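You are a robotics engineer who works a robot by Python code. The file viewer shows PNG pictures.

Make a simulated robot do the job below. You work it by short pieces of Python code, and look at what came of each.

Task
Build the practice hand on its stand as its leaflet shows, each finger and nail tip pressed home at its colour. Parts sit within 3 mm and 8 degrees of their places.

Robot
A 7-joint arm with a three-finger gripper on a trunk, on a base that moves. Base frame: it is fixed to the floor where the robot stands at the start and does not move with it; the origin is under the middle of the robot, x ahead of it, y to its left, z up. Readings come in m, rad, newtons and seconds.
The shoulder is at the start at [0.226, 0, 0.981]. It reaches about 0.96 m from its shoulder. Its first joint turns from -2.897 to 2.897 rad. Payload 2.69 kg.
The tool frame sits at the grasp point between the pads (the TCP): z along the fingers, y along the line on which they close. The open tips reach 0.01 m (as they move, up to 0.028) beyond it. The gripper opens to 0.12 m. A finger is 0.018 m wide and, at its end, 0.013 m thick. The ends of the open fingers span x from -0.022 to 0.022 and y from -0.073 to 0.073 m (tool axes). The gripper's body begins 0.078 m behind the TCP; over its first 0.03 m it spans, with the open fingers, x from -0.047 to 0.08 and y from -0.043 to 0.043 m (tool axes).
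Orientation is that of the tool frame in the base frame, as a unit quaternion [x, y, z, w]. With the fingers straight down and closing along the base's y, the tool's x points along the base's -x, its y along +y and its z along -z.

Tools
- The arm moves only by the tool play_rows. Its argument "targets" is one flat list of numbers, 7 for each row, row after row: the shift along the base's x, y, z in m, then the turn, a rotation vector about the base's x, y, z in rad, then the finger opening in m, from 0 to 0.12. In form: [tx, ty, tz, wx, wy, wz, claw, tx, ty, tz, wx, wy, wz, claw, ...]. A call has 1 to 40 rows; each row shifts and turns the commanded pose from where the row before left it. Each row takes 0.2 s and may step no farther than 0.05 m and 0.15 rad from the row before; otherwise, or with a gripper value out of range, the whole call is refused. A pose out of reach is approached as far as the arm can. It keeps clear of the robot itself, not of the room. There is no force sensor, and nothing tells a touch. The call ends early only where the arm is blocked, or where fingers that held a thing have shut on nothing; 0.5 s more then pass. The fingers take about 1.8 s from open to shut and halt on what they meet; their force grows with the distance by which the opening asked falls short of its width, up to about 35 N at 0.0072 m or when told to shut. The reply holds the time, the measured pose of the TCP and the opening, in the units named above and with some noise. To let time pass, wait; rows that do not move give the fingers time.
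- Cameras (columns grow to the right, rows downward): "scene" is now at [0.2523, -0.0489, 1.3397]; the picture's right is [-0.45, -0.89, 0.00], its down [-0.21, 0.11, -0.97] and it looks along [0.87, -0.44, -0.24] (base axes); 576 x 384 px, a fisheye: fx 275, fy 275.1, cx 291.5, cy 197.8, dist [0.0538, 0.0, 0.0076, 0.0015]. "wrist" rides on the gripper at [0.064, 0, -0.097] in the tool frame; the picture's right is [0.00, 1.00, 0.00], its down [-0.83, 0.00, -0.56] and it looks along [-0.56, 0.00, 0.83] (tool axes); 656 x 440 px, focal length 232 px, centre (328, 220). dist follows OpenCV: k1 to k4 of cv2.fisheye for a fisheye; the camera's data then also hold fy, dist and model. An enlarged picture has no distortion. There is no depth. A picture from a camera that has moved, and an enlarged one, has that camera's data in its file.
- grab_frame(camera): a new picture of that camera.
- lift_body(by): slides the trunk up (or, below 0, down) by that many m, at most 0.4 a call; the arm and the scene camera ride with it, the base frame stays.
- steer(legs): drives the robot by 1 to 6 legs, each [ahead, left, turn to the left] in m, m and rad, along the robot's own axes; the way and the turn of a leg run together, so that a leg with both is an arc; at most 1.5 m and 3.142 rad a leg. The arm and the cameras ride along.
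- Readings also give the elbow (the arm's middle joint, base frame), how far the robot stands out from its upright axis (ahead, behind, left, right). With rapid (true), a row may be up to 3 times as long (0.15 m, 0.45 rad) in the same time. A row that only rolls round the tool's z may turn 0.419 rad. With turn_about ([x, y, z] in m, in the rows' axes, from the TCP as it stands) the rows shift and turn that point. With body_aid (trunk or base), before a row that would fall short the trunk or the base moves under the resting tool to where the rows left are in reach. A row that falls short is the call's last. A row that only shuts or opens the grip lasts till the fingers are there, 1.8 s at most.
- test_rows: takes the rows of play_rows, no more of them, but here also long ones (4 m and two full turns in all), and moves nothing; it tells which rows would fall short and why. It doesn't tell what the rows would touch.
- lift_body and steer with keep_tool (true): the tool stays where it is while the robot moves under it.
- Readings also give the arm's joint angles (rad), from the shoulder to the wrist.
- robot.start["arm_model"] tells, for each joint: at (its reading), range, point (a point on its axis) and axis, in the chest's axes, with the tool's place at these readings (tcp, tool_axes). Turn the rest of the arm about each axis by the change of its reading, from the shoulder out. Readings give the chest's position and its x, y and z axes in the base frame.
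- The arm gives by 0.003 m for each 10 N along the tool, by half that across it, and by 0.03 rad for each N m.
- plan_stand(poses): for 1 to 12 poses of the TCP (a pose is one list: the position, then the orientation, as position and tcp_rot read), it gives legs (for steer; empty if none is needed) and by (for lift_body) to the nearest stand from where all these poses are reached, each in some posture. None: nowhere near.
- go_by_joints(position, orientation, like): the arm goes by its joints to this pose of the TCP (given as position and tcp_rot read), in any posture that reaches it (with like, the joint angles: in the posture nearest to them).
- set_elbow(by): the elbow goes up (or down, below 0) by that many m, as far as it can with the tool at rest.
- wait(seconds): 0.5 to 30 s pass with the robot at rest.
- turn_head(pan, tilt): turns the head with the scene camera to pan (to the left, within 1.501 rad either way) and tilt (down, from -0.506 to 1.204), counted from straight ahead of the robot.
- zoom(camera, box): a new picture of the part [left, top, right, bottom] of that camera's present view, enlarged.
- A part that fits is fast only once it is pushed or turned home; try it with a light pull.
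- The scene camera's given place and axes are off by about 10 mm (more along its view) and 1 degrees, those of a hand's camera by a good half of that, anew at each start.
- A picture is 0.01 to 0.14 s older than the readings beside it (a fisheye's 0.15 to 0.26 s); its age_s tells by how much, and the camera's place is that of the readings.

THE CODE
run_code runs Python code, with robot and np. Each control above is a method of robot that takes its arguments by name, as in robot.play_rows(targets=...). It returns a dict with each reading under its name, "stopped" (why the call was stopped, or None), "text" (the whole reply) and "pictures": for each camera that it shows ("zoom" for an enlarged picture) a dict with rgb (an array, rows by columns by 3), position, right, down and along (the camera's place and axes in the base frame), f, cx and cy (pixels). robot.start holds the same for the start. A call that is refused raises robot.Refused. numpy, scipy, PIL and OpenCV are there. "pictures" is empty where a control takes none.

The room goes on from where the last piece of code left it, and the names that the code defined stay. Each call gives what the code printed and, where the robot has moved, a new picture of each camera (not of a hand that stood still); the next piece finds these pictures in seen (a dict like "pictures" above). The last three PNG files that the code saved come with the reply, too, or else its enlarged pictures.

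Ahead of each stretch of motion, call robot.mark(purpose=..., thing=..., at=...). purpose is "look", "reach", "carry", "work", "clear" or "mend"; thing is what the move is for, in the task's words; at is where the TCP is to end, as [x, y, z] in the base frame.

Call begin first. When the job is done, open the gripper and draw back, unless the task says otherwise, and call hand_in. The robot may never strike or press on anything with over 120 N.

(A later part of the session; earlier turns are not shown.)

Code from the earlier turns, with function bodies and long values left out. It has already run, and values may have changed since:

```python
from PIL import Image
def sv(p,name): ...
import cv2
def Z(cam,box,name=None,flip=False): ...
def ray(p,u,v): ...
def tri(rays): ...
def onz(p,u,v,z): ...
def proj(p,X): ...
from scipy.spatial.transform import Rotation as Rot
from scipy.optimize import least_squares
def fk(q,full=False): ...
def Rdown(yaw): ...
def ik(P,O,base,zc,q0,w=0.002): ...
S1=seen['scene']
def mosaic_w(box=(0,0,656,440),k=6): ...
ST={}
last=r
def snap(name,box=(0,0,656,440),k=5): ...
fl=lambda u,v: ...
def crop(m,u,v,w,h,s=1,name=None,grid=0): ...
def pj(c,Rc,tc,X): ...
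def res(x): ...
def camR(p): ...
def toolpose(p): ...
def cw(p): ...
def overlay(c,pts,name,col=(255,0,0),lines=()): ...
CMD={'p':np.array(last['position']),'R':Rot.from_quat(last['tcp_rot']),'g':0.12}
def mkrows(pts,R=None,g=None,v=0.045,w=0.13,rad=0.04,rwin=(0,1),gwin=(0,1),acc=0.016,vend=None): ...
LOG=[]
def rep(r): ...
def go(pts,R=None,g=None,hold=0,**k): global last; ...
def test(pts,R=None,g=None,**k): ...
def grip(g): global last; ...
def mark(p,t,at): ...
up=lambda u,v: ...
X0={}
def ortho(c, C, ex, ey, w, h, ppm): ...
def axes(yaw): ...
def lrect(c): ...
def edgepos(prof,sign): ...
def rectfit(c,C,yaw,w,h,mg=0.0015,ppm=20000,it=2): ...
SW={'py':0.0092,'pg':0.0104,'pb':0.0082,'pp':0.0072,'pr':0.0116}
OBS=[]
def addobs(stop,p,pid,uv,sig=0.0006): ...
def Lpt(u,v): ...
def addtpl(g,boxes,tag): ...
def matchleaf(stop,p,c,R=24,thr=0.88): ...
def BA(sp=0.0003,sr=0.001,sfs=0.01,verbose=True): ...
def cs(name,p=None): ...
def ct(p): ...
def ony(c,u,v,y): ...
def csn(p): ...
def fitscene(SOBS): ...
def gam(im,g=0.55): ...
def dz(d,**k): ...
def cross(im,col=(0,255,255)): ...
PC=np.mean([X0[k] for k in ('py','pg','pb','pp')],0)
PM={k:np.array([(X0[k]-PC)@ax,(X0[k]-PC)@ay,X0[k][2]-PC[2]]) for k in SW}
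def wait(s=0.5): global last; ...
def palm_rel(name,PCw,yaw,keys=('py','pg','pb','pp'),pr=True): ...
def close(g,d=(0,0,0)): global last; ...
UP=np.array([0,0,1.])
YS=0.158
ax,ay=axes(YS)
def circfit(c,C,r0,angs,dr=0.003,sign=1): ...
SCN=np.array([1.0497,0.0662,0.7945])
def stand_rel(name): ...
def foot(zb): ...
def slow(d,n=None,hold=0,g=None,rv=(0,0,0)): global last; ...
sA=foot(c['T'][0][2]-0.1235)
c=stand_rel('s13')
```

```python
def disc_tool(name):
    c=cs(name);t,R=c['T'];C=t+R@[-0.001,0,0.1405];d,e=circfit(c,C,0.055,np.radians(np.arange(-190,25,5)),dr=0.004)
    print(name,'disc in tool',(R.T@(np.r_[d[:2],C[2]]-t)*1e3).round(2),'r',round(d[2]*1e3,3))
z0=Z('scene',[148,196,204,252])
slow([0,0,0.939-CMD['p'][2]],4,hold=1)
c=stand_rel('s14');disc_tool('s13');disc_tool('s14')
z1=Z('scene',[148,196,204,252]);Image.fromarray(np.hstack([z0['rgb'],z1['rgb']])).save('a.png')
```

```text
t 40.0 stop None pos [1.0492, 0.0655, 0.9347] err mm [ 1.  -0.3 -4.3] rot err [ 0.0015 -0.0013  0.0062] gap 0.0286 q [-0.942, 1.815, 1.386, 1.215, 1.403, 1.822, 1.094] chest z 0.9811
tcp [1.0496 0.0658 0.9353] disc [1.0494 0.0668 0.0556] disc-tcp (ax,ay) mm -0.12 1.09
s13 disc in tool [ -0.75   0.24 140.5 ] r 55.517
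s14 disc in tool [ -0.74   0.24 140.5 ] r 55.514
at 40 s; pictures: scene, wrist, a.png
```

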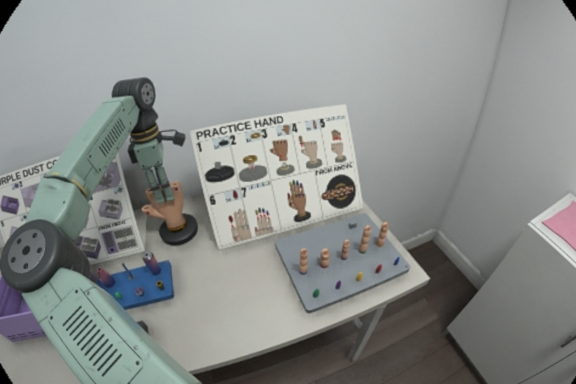

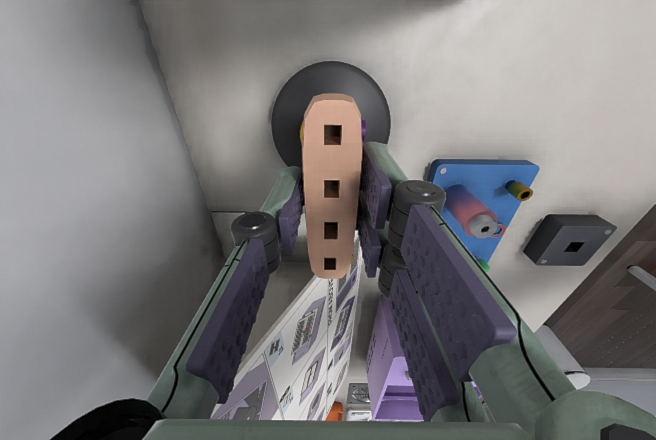

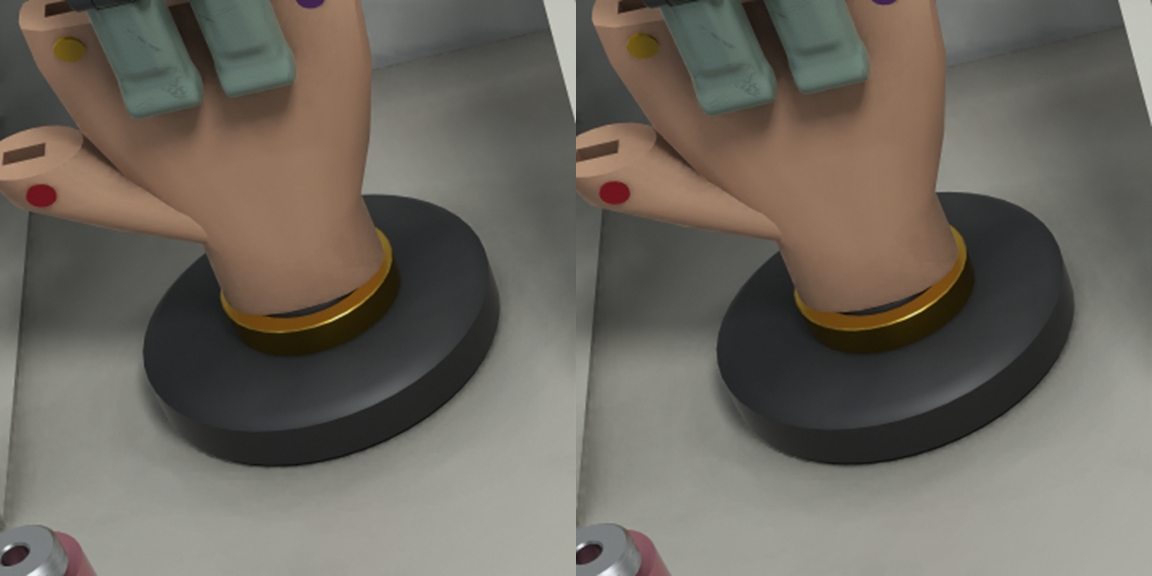

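```python
YT=0.160;tx,ty=axes(YT)
for k in ('sy','sg','sp','sr','screwL','screwR'):print(k,X0[k],(X0[k]-PC)@tx,(X0[k]-PC)@ty)
def scene_now():
    # re-fit the scene camera from the leaflet and screws
    obs=[]
    for b in ([188,105,288,205],[265,98,365,198],[205,155,305,255]):
        p=Z('scene',b);obs+=[(p,i,uv) for i,uv in matchleaf('sc',None,csn(p),thr=0.8) if len({o[0] for o in OBS if o[1]==i})>1]
    return obs
f1=csn(Z('scene',[292,228,356,292]));f2=csn(Z('scene',[336,208,400,272]));f3=csn(Z('scene',[305,252,369,316]));f4=csn(Z('scene',[350,236,410,296]))
a2=cs('s2');a7=cs('s7');a1=cs('s1');a0=cs('s0')
FN=['blue','red','purple','green','yellow']
FP={n:PC*[1,1,0]+(-0.081)*tx+(0.1225+0.052*(1-i))*ty+[0,0,0.793] for i,n in enumerate(FN)}
NN=['green','purple','yellow','red','blue']
NP={n:PC*[1,1,0]+(-0.150)*tx+(0.1225+0.052*(1-i))*ty+[0,0,0.793] for i,n in enumerate(NN)}
Image.fromarray(np.hstack([cross(ortho(c,FP[n]+0.04*UP,-ty,-UP,0.03,0.11,8000)) for n,c in zip(FN,(f1,f1,f1,f2,f2))])).save('a.png')
Image.fromarray(np.vstack([np.hstack([cross(ortho(c,NP[n]+0.012*UP,-ty,-UP,0.025,0.04,12000)) for n,c in zip(NN,cc)]) for cc in ((f3,f3,f3,f4,f4),(a0,)*5,(a1,)*5)])).save('b.png')
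a9=cs('s9');a8=cs('s8')
Image.fromarray(np.hstack([cross(ortho(c,NP[n]+0.012*UP,tx,-UP,0.025,0.06,12000)) for n,c in (('blue',a8),('red',a8),('yellow',a8),('red',a7))])).save('c.png')
```

```text
sy [ 0.8715 -0.4416  0.8561] -0.08355478899782043 -0.03354683329667172
sg [ 0.8634 -0.3906  0.8663] -0.08334925329110537 0.01807906971025407
sp [ 0.8551 -0.3392  0.8428] -0.08343773205263978 0.07015169275655439
sr [ 0.8466 -0.2877  0.835 ] -0.08354896556889252 0.12230702176122514
screwL [ 0.942  -0.1984  0.7942] 0.02487114846115297 0.19525886561376815
screwR [ 0.7932 -0.476   0.7943] -0.16629461053083344 -0.055057841961600434
at 40 s; pictures: a.png, b.png, c.png
```

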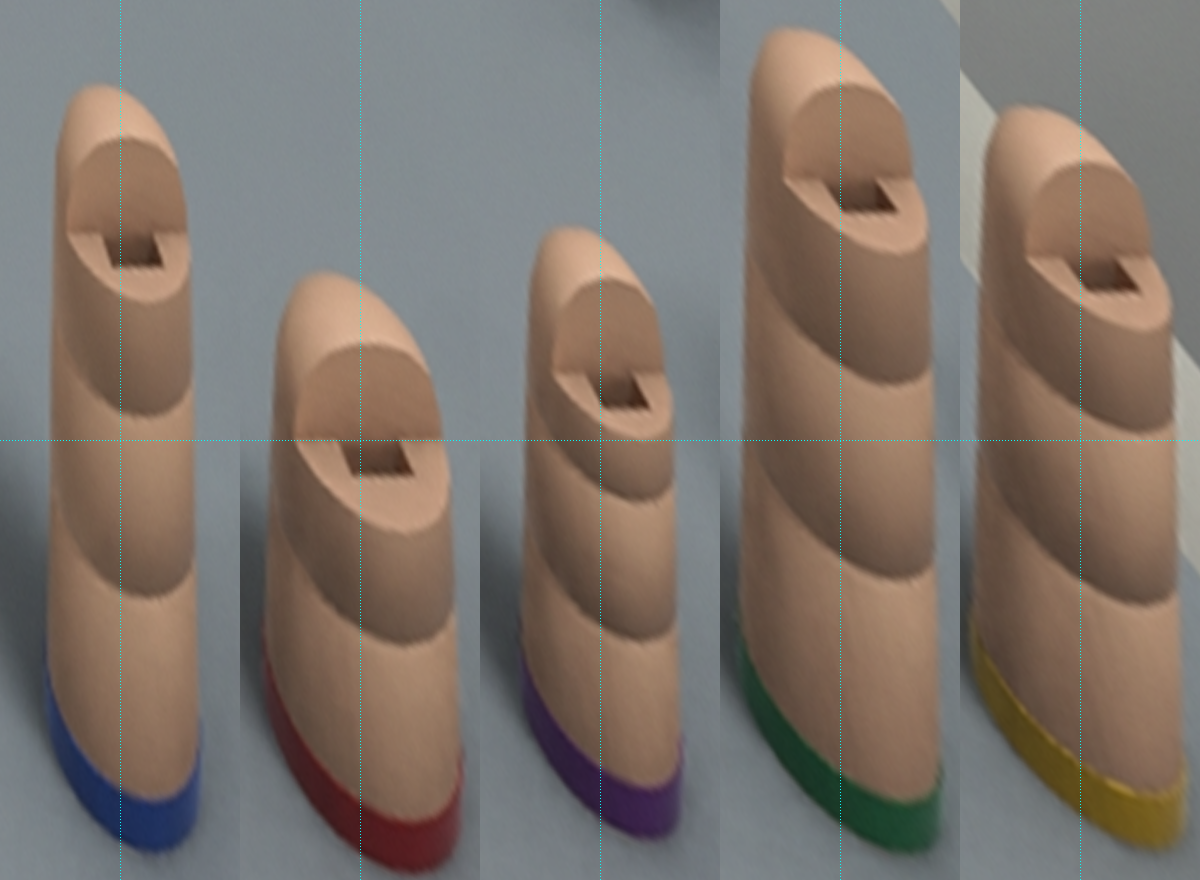

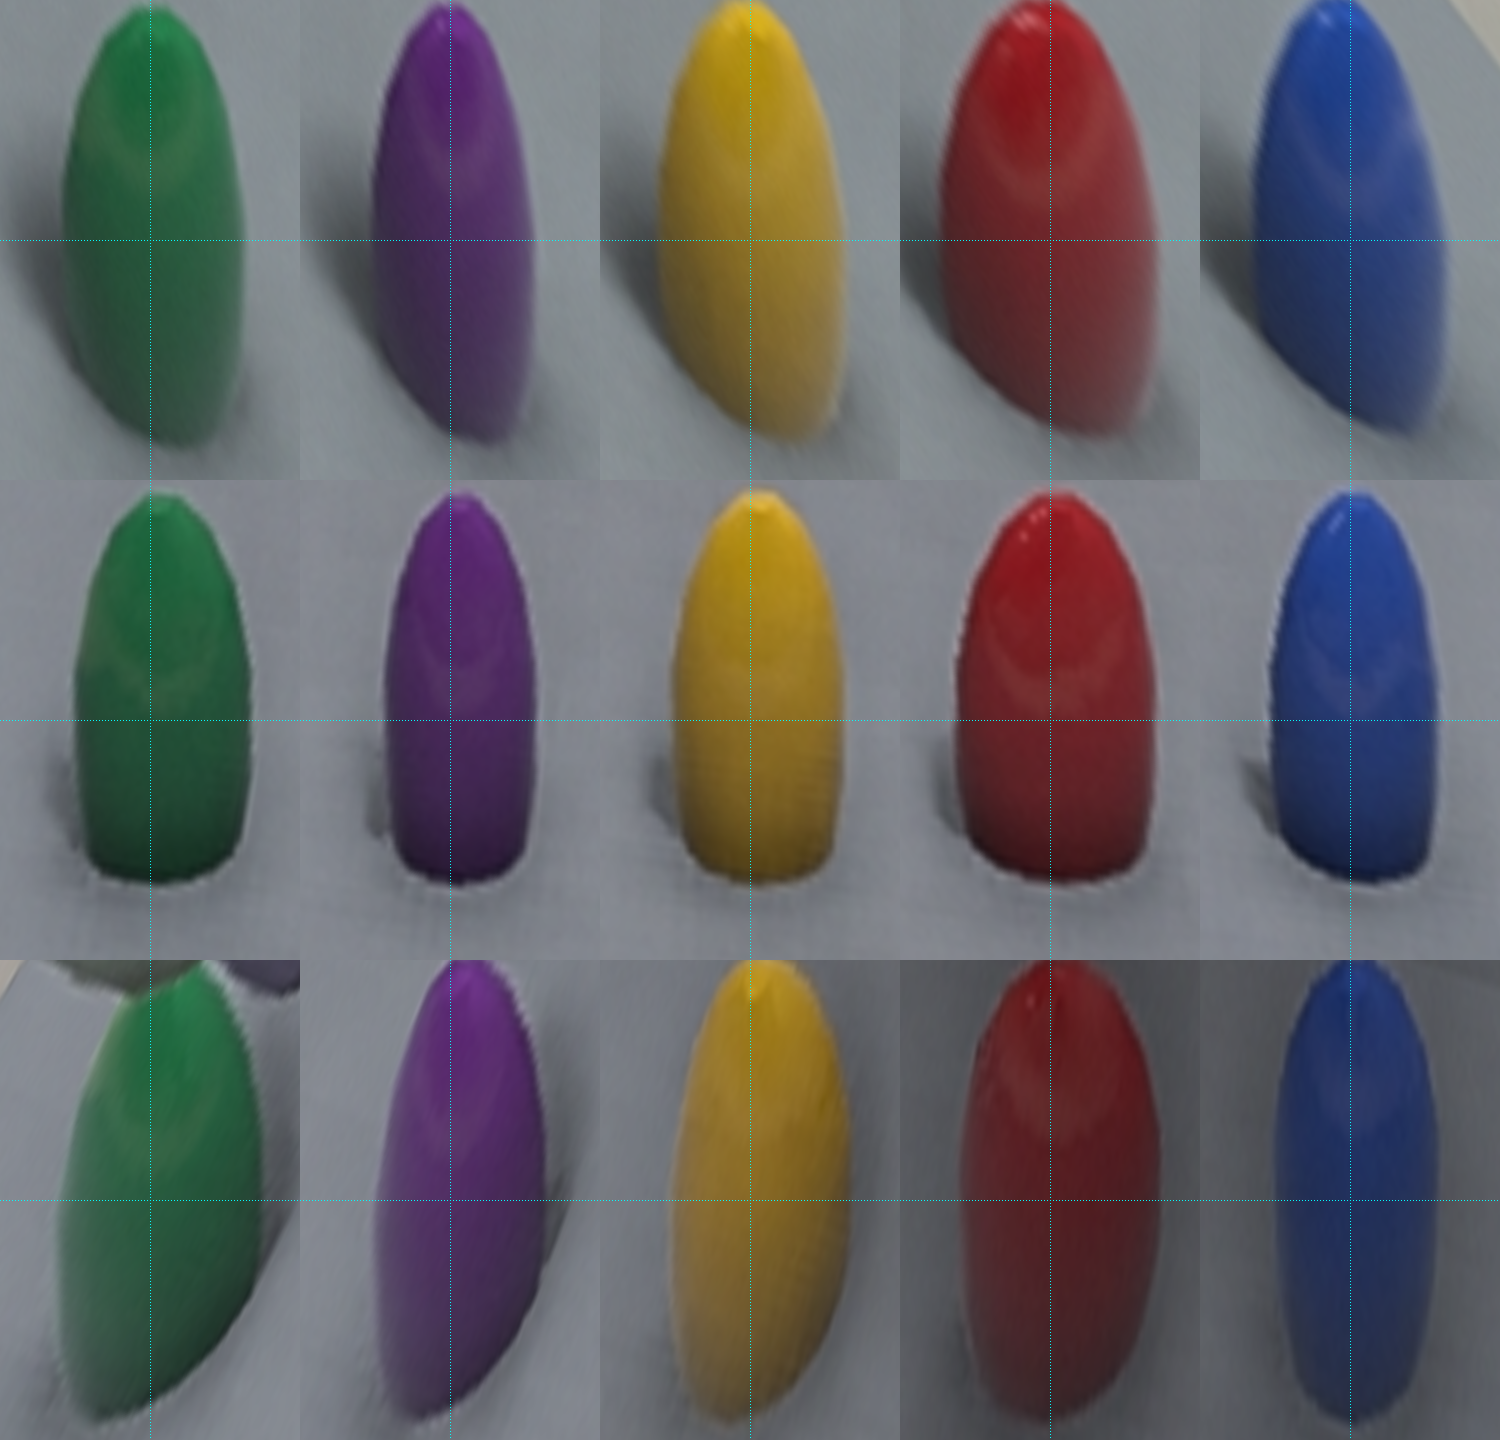

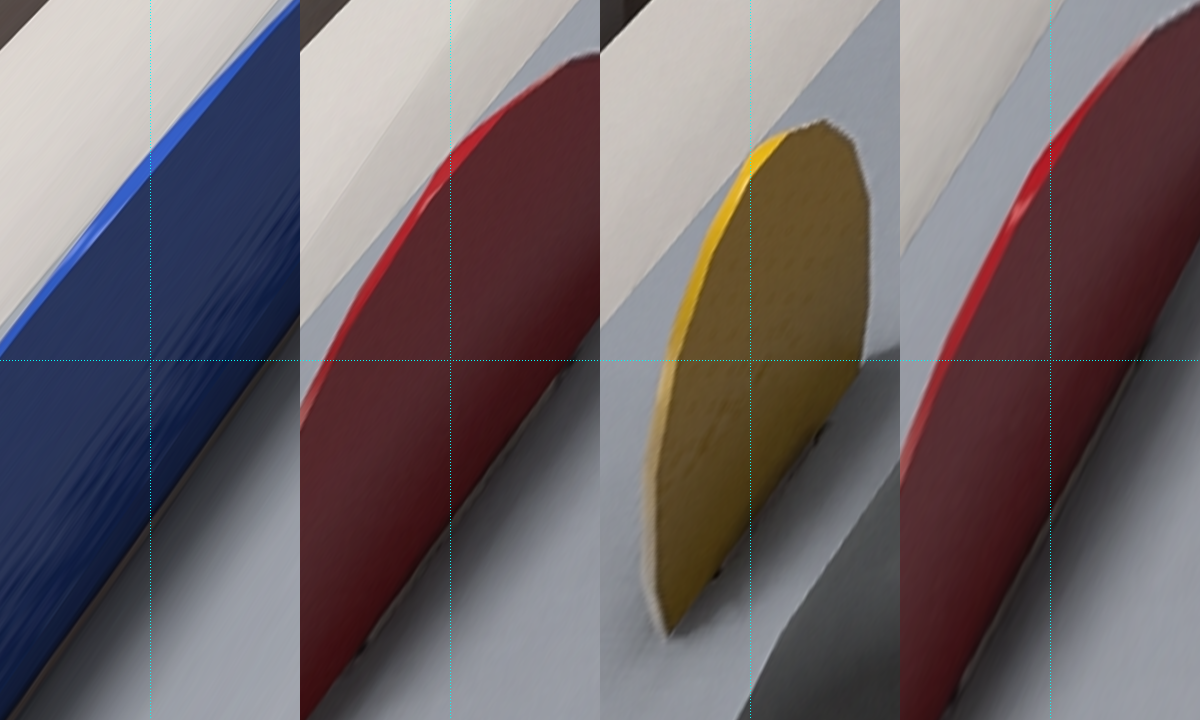

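```python
FP={n:PC*[1,1,0]+(-0.0805)*tx+(0.1223+0.052*(1-i))*ty+[0,0,0.793] for i,n in enumerate(FN)}
FL={'red':0.042,'yellow':0.063,'green':0.073,'blue':0.067,'purple':0.050}
PS=np.array([1.0493,0.0663,0.933])
def RT(delta,yaw=YT): return Rdown(yaw+np.pi/2+np.radians(delta))
mark('clear','palm',[1.048,0.066,0.98])
slow([0.0005,0,-0.004],1,g=0.015);grip(0.040)
G=FP['red']+[0,0,FL['red']-0.017+0.028]
mark('reach','red thumb',G)
go([[CMD['p'][0],CMD['p'][1],1.0],[0.95,0.02,1.005],[G[0],G[1],0.955],G+[0,0,0.0]],RT(-17),0.040,rad=0.035,rwin=(0.2,0.8))
m=snap('s15');Image.fromarray(m['rgb'][::-1,::-1]).resize((1640,1100)).save('a.png')
Z('scene',[295,205,365,275],'b.png')
```

```text
t 40.5 stop None pos [1.0493, 0.0655, 0.9347] err mm [ 0.6 -0.3 -0.3] rot err [ 0.0015 -0.0013  0.0062] gap 0.0286 q [-0.941, 1.813, 1.388, 1.211, 1.405, 1.822, 1.094] chest z 0.9821
t 41.3 stop None pos [1.0494, 0.0662, 0.9355] err mm [0.7 0.4 0.5] rot err [ 0.0015 -0.0013  0.0034] gap 0.0398 q [-0.939, 1.815, 1.388, 1.21, 1.403, 1.824, 1.096] chest z 0.982
t 45.0 stop None pos [0.8486, -0.2871, 0.8453] err mm [-1.   0.1 -0.7] rot err [-0.0024  0.0058  0.0023] gap 0.0398 q [-0.668, 1.861, 1.456, 2.093, 1.26, 1.524, 0.272] chest z 0.982
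at 45 s; pictures: scene, wrist, a.png, b.png
```

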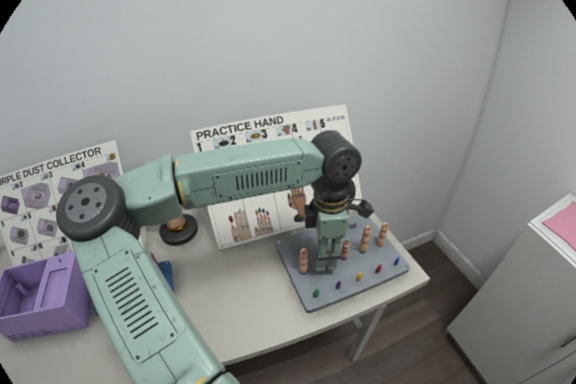

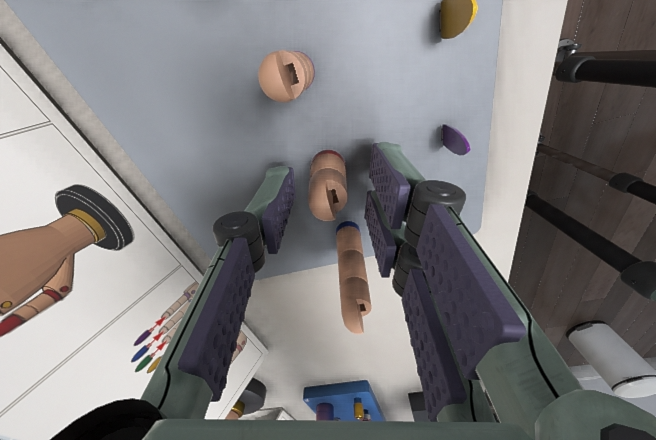

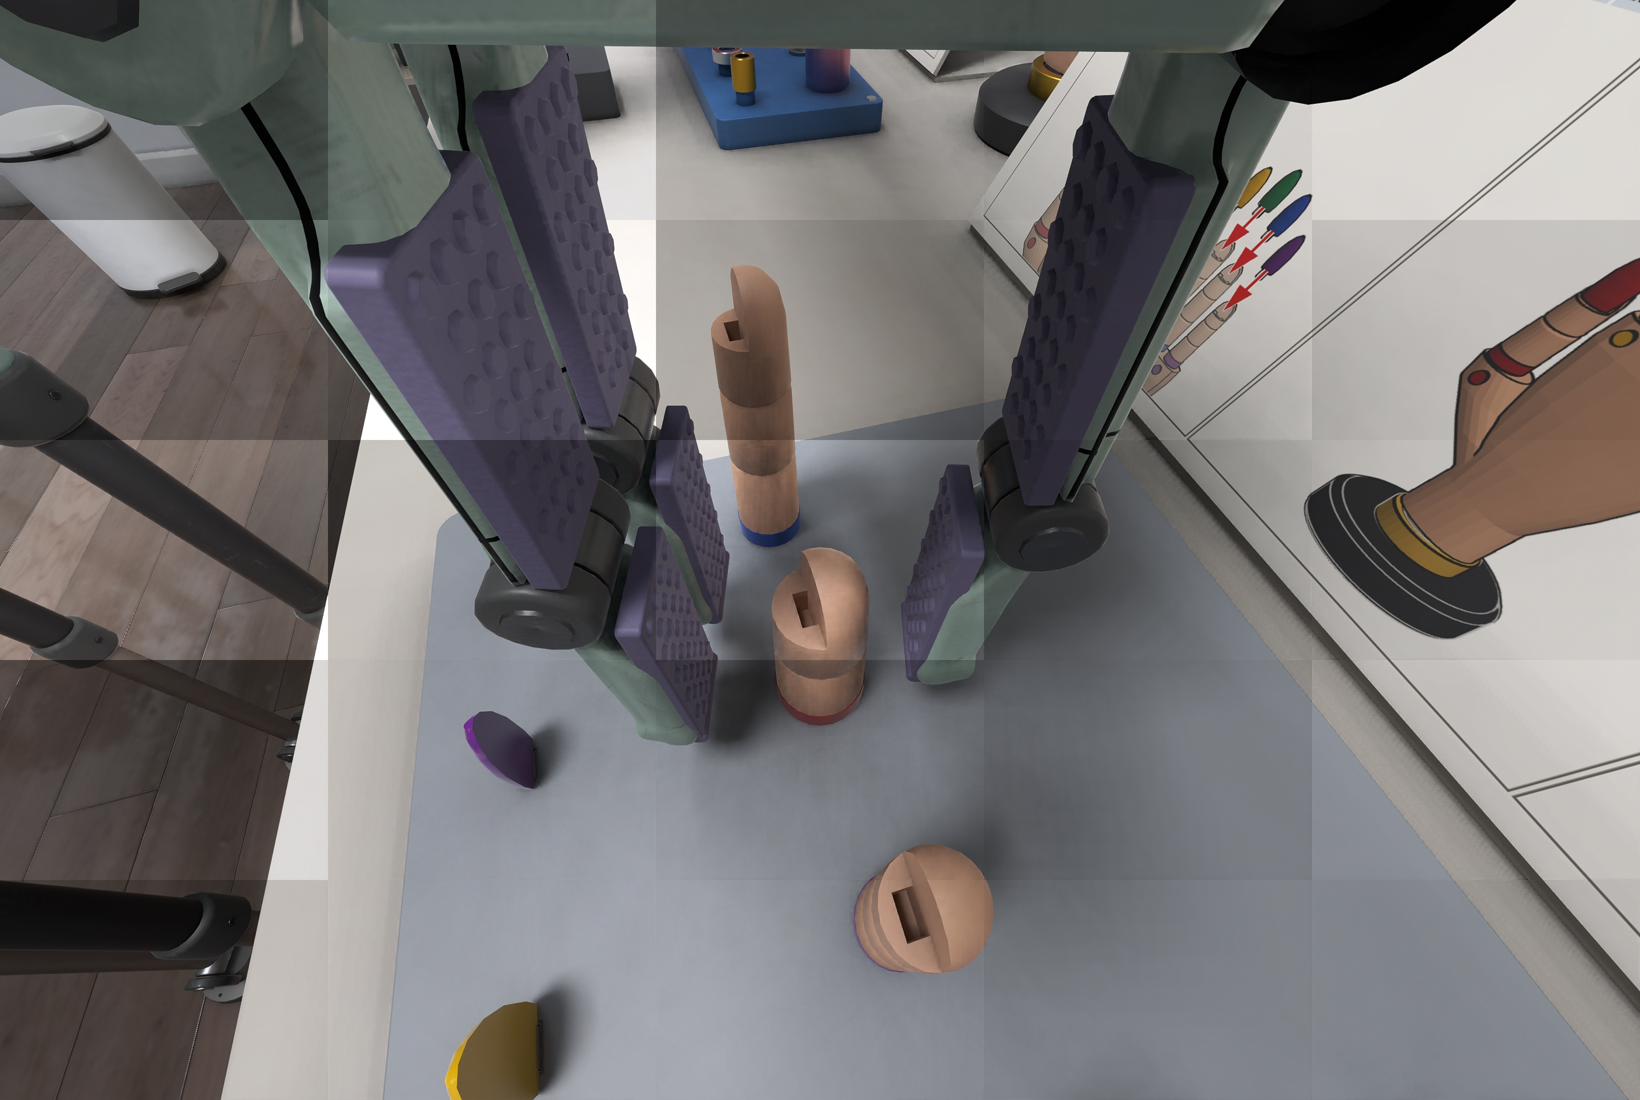

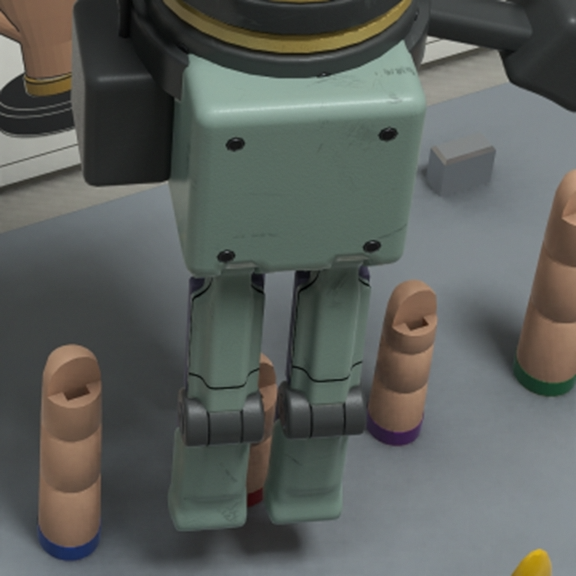

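```python
a15=cs('s15');matchleaf('s15',ST['s15'],a15)
def grid(im,ppm,step=0.002,col=(0,255,255)):
    im=im.copy();H,W=im.shape[:2];s=step*ppm
    for i in range(-int(W/2/s),int(W/2/s)+1):
        for j in range(-int(H/2/s),int(H/2/s)+1):
            u,v=int(W/2+i*s),int(H/2+j*s);im[max(v-1,0):v+1,max(u-1,0):u+1]=col
    return cross(im,col)
Image.fromarray(np.vstack([np.hstack([cross(ortho(c,FP[n]+FL[n]*UP,-ty,-tx,0.024,0.024,20000)) for n in ('blue','red','purple')]) for c in (a15,a2)])).save('a.png')
Image.fromarray(np.hstack([cross(ortho(a15,FP[n],-ty,-tx,0.03,0.03,16000)) for n in ('blue','red','purple')])).save('b.png')
print(a15['T'][0],Rot.from_matrix(a15['T'][1]@CMD['R'].as_matrix().T).as_rotvec())
```

```text
s15 leaflet matches 10 of 11
[ 0.849  -0.2868  0.8457] [-0.0003  0.003   0.0024]
at 45 s; pictures: a.png, b.png
```

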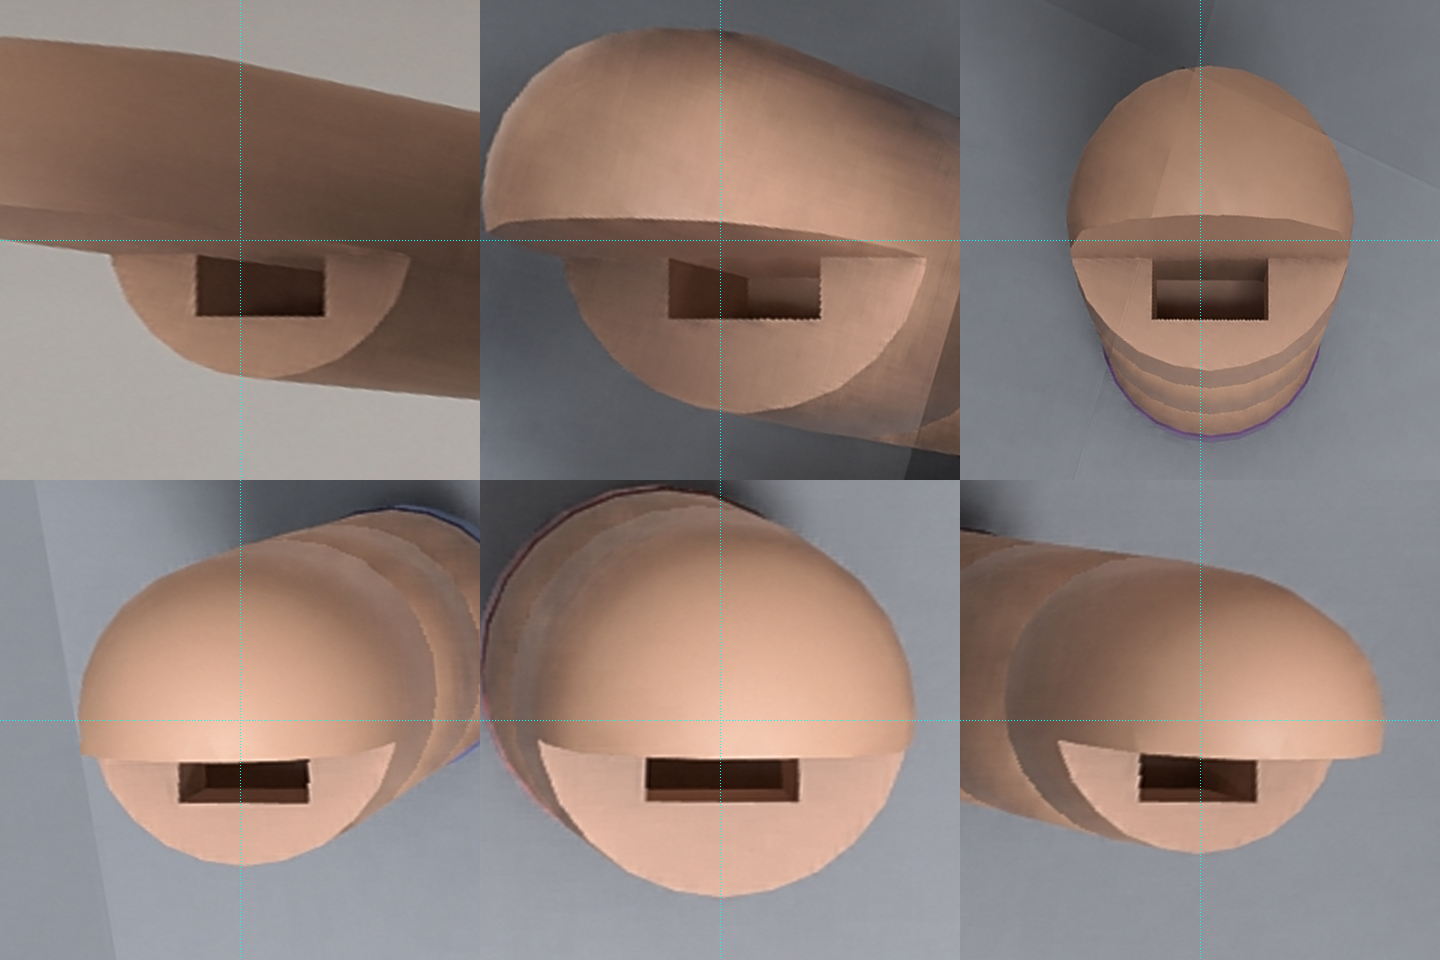

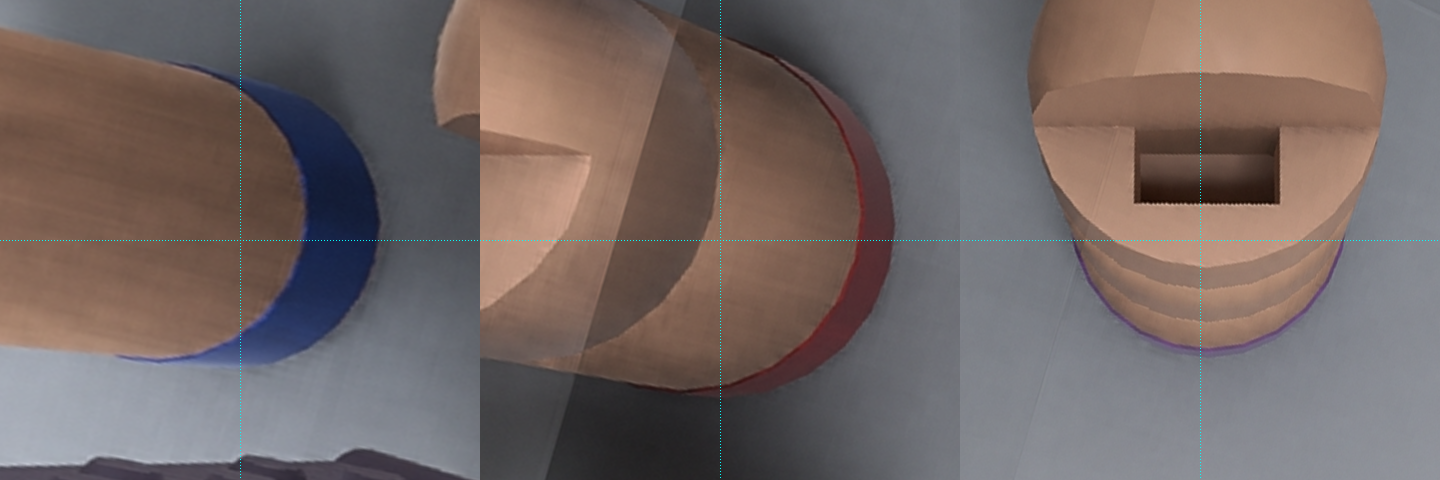

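```python
FP={n:PC*[1,1,0]+(-0.0800)*tx+(0.1222+0.052*(1-i))*ty+[0,0,0.793] for i,n in enumerate(FN)}
FL.update(red=0.041,blue=0.0665)
NW={'red':0.00765,'blue':0.00645,'purple':0.0058,'green':0.0068,'yellow':0.00645}
def slotfit(c,A,yaw,w,mg=0.002,ppm=25000):
    # A: finger axis at ledge height. returns axis estimate, slot width, yaw of the slot's front edge
    A=np.array(A,float)
    for it in range(3):
        ex,ey=axes(yaw);Fc=A-0.0046*ex
        im=ortho(c,Fc,-ey,-ex,w*0.4,2*min(mg,0.0018),ppm).astype(float).mean(2);v,g3=edgepos(im.mean(1),1);Fc=Fc-ex*(v-im.shape[0]/2)/ppm
        im=ortho(c,Fc+0.0009*ex,-ey,-ex,w+2*mg,0.0009,ppm).astype(float).mean((0,2));n=int(2*mg*ppm);W=len(im)
        l,g1=edgepos(im[:n],-1);r_,g2=edgepos(im[-n:],1);r_+=W-n
        Fc=Fc-ey*((l+r_)/2-W/2)/ppm;A=Fc+0.0046*ex;mg=0.0008
    ss=np.linspace(-0.36,0.36,9)*w;vs=[]
    for s_ in ss:
        im=ortho(c,Fc+s_*ey,-ey,-ex,w*0.1,0.001,ppm).astype(float).mean((1,2));vs.append(edgepos(im,1)[0]/ppm)
    return A,(r_-l)/ppm,yaw+np.polyfit(ss,vs,1)[0],min(g1,g2,g3)
def tool(c,X): return c['T'][1].T@(np.array(X)-c['T'][0])
for s_,ns in (('s15',('blue','red','purple')),('s2',FN),('s1',FN[1:])):
    c=cs(s_)
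    for n in ns:
        A,w,y,g=slotfit(c,FP[n]+FL[n]*UP,YT,NW[n]);print(s_,n,((A-FP[n])*1e3).round(2),round(w*1e3,2),round(y,3),round(g,1))
        X0['F'+n]=A-0.0046*tx;addobs(s_,ST[s_],'F'+n,proj(c,A-0.0046*tx),0.0005)
close(0.010,[0.0015,-0.0007,0])
snap('s16',(196.8,0,459.2,352));c=cs('s16')
for n in ('blue','red','purple'):
    A,w,y,g=slotfit(c,FP[n]+FL[n]*UP,YT,NW[n]);print(n,((A-FP[n])*1e3).round(2),round(w*1e3,2),round(y,3),round(g,1),tool(c,A)*1e3)
Image.fromarray(c['rgb'][::-1,::-1][300:1300,200:1100]).save('a.png')
```

```text
s15 blue [ 0.38 -0.14 66.5 ] 6.47 0.16 13.1
s15 red [ 0.36 -0.54 41.  ] 7.67 0.158 9.1
s15 purple [ 0.18 -0.38 50.  ] 5.82 0.153 21.6
s2 blue [-0.1  -0.02 66.5 ] 6.5 0.153 21.8
s2 red [-0.08 -0.14 41.  ] 7.72 0.16 24.8
s2 purple [-0.03  0.18 50.  ] 5.84 0.16 21.4
s2 green [-0.08 -0.24 73.  ] 6.87 0.152 21.9
s2 yellow [-0.1  -0.29 63.  ] 6.67 0.159 20.7
s1 red [ 0.02 -0.01 41.  ] 7.64 0.157 7.4
s1 purple [-0.6  -0.51 50.  ] 5.98 0.171 6.2
s1 green [ 0.07 -0.19 73.  ] 6.85 0.152 4.7
s1 yellow [ 0.02 -0.17 63.  ] 6.72 0.156 5.0
t 46.1 stop None pos [0.8512, -0.2862, 0.8472] err mm [0.1 1.7 1.2] rot err [ 0.      0.     -0.0006] gap 0.0185 q [-0.667, 1.859, 1.457, 2.086, 1.262, 1.525, 0.281] chest z 0.982
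blue [ 0.07 -0.51 66.5 ] 6.47 0.158 13.7 [-49.0381  15.9798 -13.7815]
red [ 0.28 -0.72 41.  ] 7.69 0.162 1.1 [ 0.8017  0.4057 11.766 ]
purple [-0.06 -0.56 50.  ] 5.81 0.153 19.7 [ 50.4069 -14.4967   2.8144]
at 46 s; pictures: scene, wrist, a.png
```

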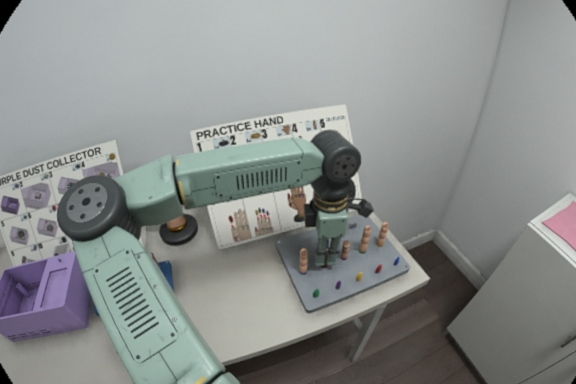

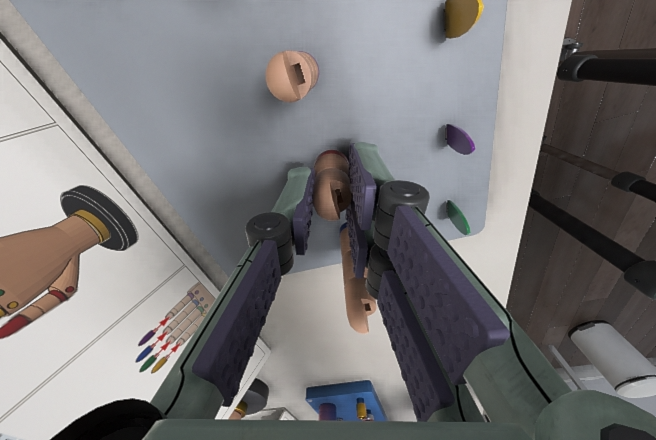

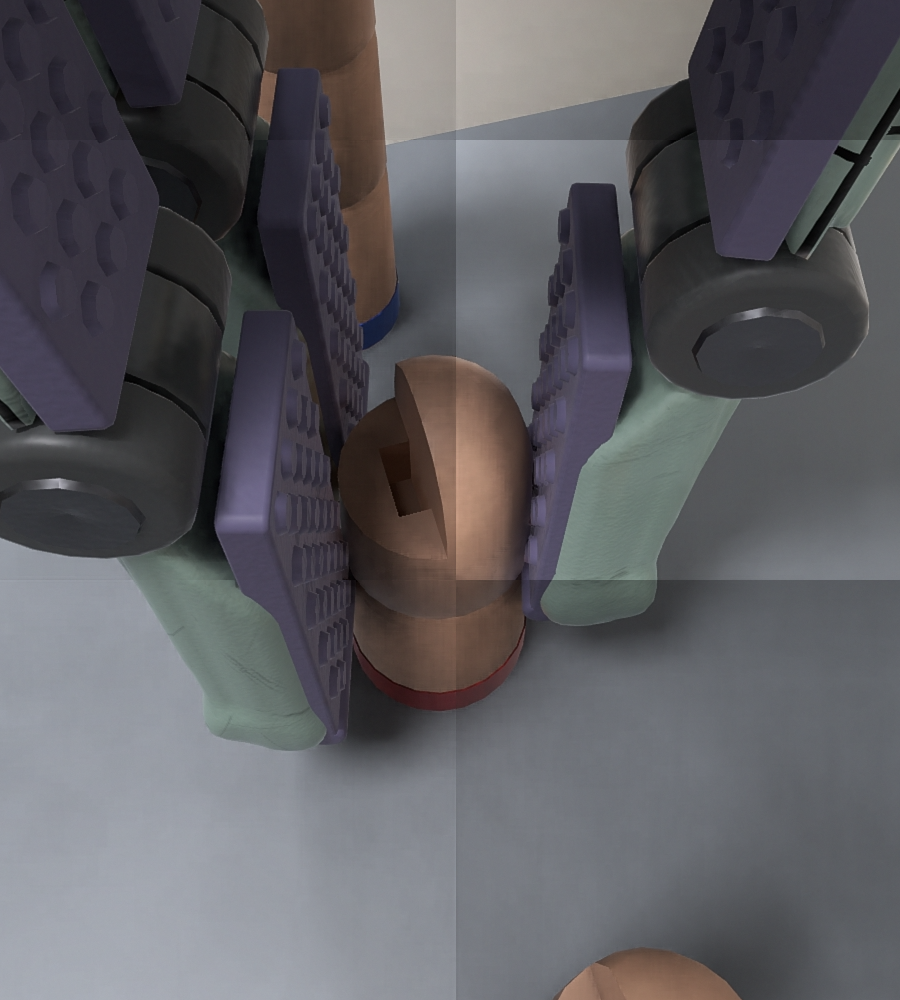

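```python
SK={'red':'pr','yellow':'py','green':'pg','blue':'pb','purple':'pp'}
def sockw(n): return PS+PM[SK[n]][1]*ay+PM[SK[n]][2]*UP
S=sockw('red');p=CMD['p'].copy()
mark('carry','red thumb',S+0.053*UP)
go([[p[0],p[1],0.97],[0.95,0.06,1.0],[S[0],S[1],0.995],S+0.070*UP],RT(-17,YS),rad=0.045,acc=0.012)
m=snap('s17');Image.fromarray(m['rgb'][::-1,::-1][600:1900,1100:2200]).save('a.png')
sB=csn(Z('scene',[122,165,186,229],'b.png'))
```

```text
t 50.1 stop None pos [1.0382, 0.1259, 0.9558] err mm [-1.7  0.4  0.9] rot err [0.0002 0.0028 0.0014] gap 0.0185 q [-0.983, 1.838, 1.377, 1.096, 1.412, 1.864, 1.546] chest z 0.9803
at 50 s; pictures: scene, wrist, a.png, b.png
```

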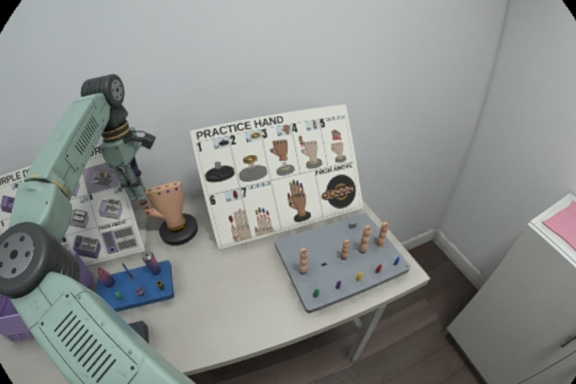

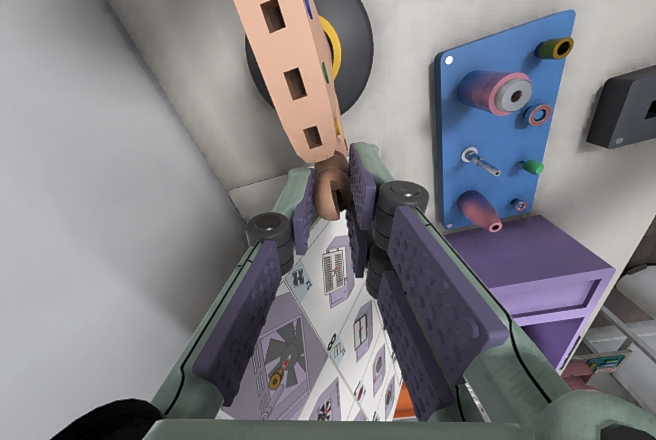

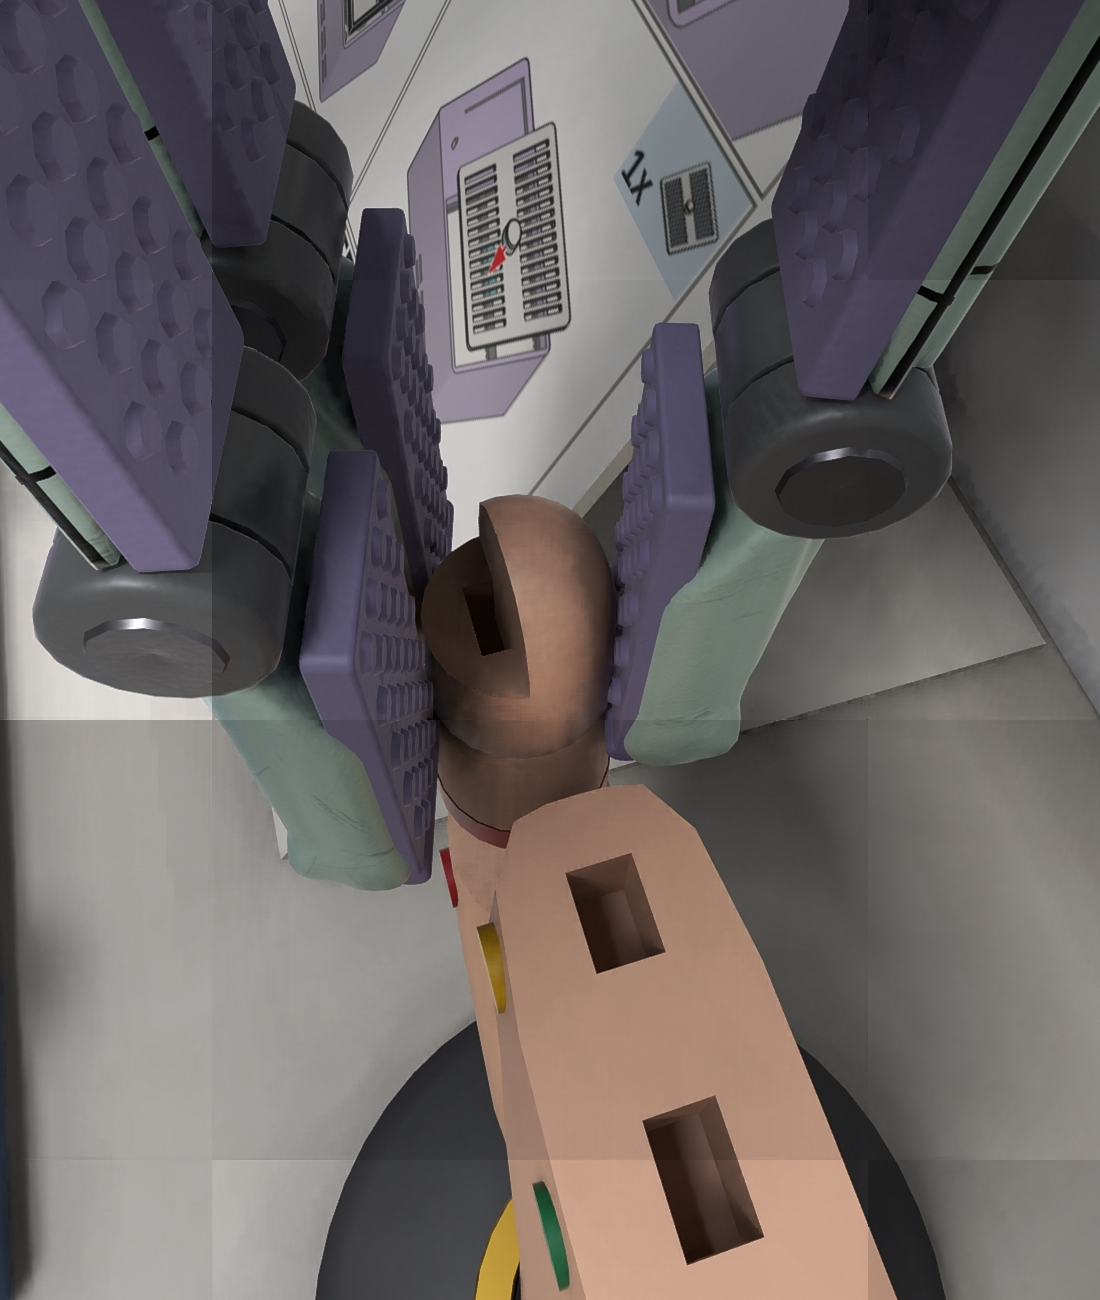

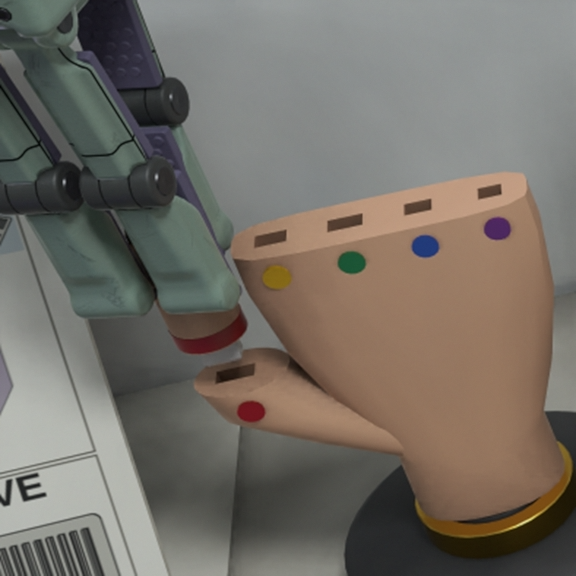

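```python
def palmfit(c,keys,pr=True):
    # shift of the palm (in the frame of this picture) from PS, and its yaw
    ob=[]
    for k in keys:
        X=PS+PM[k][1]*ay+PM[k][2]*UP;C,w,h,g=rectfit(c,X,YS,SW[k],0.0064,0.0028)
        if abs(w-SW[k])<0.0005 and abs(h-0.00645)<0.0004: ob.append((k,proj(c,C),w))
        else: print('bad',k,w,h,g)
    def f(x):
        ex,ey=axes(YS+x[3]);return np.r_[np.concatenate([(proj(c,PS+x[:3]+PM[k][1]*ey+PM[k][2]*UP)-uv)/0.25 for k,uv,w in ob]),x[2]/0.0008,x[3]/0.004]
    s=least_squares(f,np.zeros(4),x_scale=0.001)
    if pr:print('palm shift mm',(s.x[:3]*1e3).round(2),'yaw',round(YS+s.x[3],4),'res',s.fun.round(1))
    return s.x[:3],YS+s.x[3]
def bandfit(c,C,r0,span=70,dr=0.0014,fixr=True):
    # lower edge of the colour band, on the camera's side
    C=np.array(C,float)
    for it in range(2):
        d=c['position']-C;a0_=np.arctan2(d[1],d[0]);P=[]
        for a in a0_+np.radians(np.arange(-span,span+1,5)):
            e=np.array([np.cos(a),np.sin(a),0]);im=ortho(c,C+r0*e,e,np.cross(UP,e),2*dr,0.0004,30000).astype(np.float32).mean(0)
            gr=np.linalg.norm(np.gradient(cv2.GaussianBlur(im[None],(0,0),1.5)[0],axis=0),axis=1);u,g=edgepos(np.cumsum(gr)-gr/2,1)
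            P.append((C+(r0-dr+u/30000)*e)[:2])
        P=np.array(P);s=least_squares(lambda x:np.r_[np.linalg.norm(P-x[:2],axis=1)-(r0 if fixr else x[2]),1e-3*(x[2]-r0)],[C[0],C[1],r0],loss='cauchy',f_scale=0.0001,x_scale=0.001)
        C[:2]=s.x[:2];r0=s.x[2];dr=0.0005
    return C,r0,np.median(np.abs(s.fun))
def ab(v): return np.array([v@ax,v@ay,v[2]])*1e3
c=cs('s16');B,r0,e=bandfit(c,FP['red']+[0.0002,-0.0005,0],0.0104,dr=0.001,fixr=False);print(ab(B-FP['red']),r0,e,tool(c,B)*1e3);Bt=tool(c,B)
B,r0,e=bandfit(a15,FP['red']+[0.0002,-0.0005,0],0.0104,dr=0.001,fixr=False);print(ab(B-FP['red']),r0,e)
B,r0,e=bandfit(a15,FP['blue']+[0.0002,-0.0003,0],0.0085,dr=0.001,fixr=False);print(ab(B-FP['blue']),r0,e)
c=cs('s17');t,R=c['T'];sh,yw=palmfit(c,('py','pg'))
A,w,y,g=slotfit(c,t+R@[0.0008,0.0004,0.011766],YS,NW['red']);print(tool(c,A)*1e3,w,y,g)
print('socket - base',ab(sockw('red')+sh-(t+R@Bt)),'socket - top',ab(sockw('red')+sh-A))
sC=csn(Z('scene',[128,188,168,228]))
Image.fromarray(cross(ortho(sC,sockw('red')+0.008*UP,-ay,-UP,0.04,0.04,20000))).save('a.png')
```

```text
[ 0.3116 -0.1567  0.    ] 0.010781088913758275 1.804785077538177e-05 [ 0.1187  0.3479 52.7649]
[ 0.4991 -0.0165  0.    ] 0.010780550550131593 2.0796594228816336e-05
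[0.5061 0.3933 0.    ] 0.008969490177584166 1.5007366315619372e-05
palm shift mm [ 0.43  0.49 -0.38] yaw 0.16 res [-0.1  0.1  0.1 -0.1 -0.5  0.5]
[ 0.6726  0.48   11.766 ] 0.007731337212753512 0.1524134452844141 0.77213
socket - base [  1.2469  -0.331  -18.3289] socket - top [  1.4317   0.1292 -59.3287]
at 50 s; pictures: a.png
```

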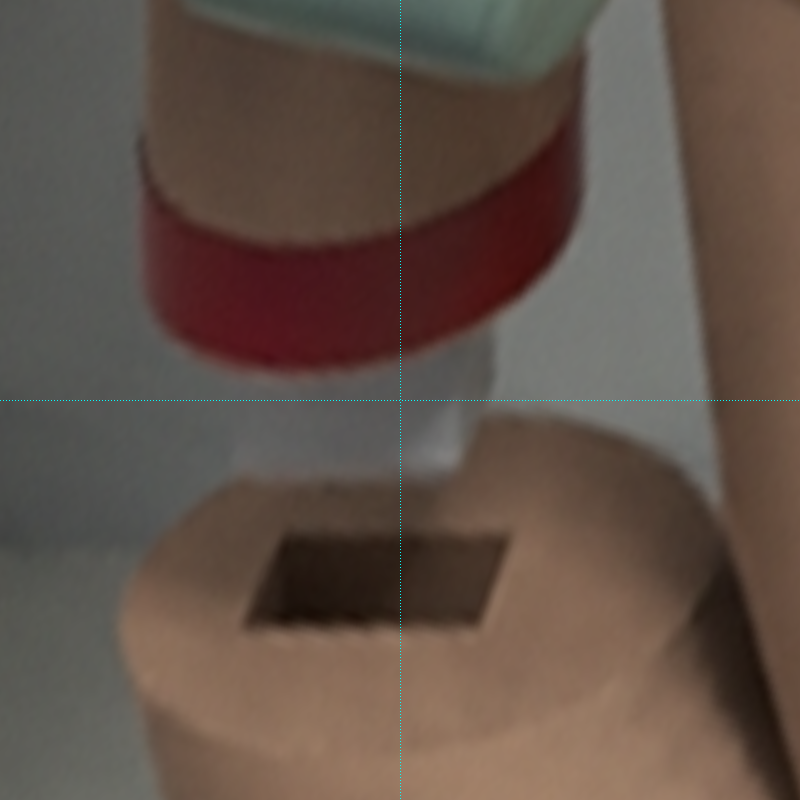

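```python
cnt=[17]
def meas(n,keys,box=(196.8,0,459.2,264)):
    cnt[0]+=1;name='s%d'%cnt[0];snap(name,box);c=cs(name);t,R=c['T'];sh,yw=palmfit(c,keys);ex,ey=axes(yw*0.5+YS*0.5)
    k0=np.mean([PM[k][1] for k in keys]);Sx=PS+sh+k0*axes(yw)[1]+(PM[SK[n]][1]-k0)*ey+PM[SK[n]][2]*UP
    d=Sx-(t+R@Bt);print(name,'socket - base',ab(d).round(2));return d,c
def view(X,name='a.png',half=20,size=0.04,ppm=16000):
    u,v=proj(csn(S1),X);s=csn(Z('scene',[u-half,v-half,u+half,v+half]))
    im=gam(ortho(s,X,-ay,-UP,size,size,ppm),0.75)
    if name:Image.fromarray(im).save(name)
    return im
slow(0.0012*ax-0.0003*ay-0.0055*UP,4)
d,c=meas('red',('py','pg'));_=view(sockw('red')+0.006*UP)
```

```text
t 51.2 stop None pos [1.0412, 0.1256, 0.9491] err mm [ 0.1  0.2 -0.3] rot err [0.     0.     0.0014] gap 0.0185 q [-0.981, 1.829, 1.382, 1.1, 1.417, 1.854, 1.543] chest z 0.9803
palm shift mm [-1.07 -0.49 -0.26] yaw 0.1587 res [-0.   0.1  0.  -0.  -0.3  0.2]
s18 socket - base [ -0.79   0.5  -12.04]
at 51 s; pictures: scene, wrist, a.png
```

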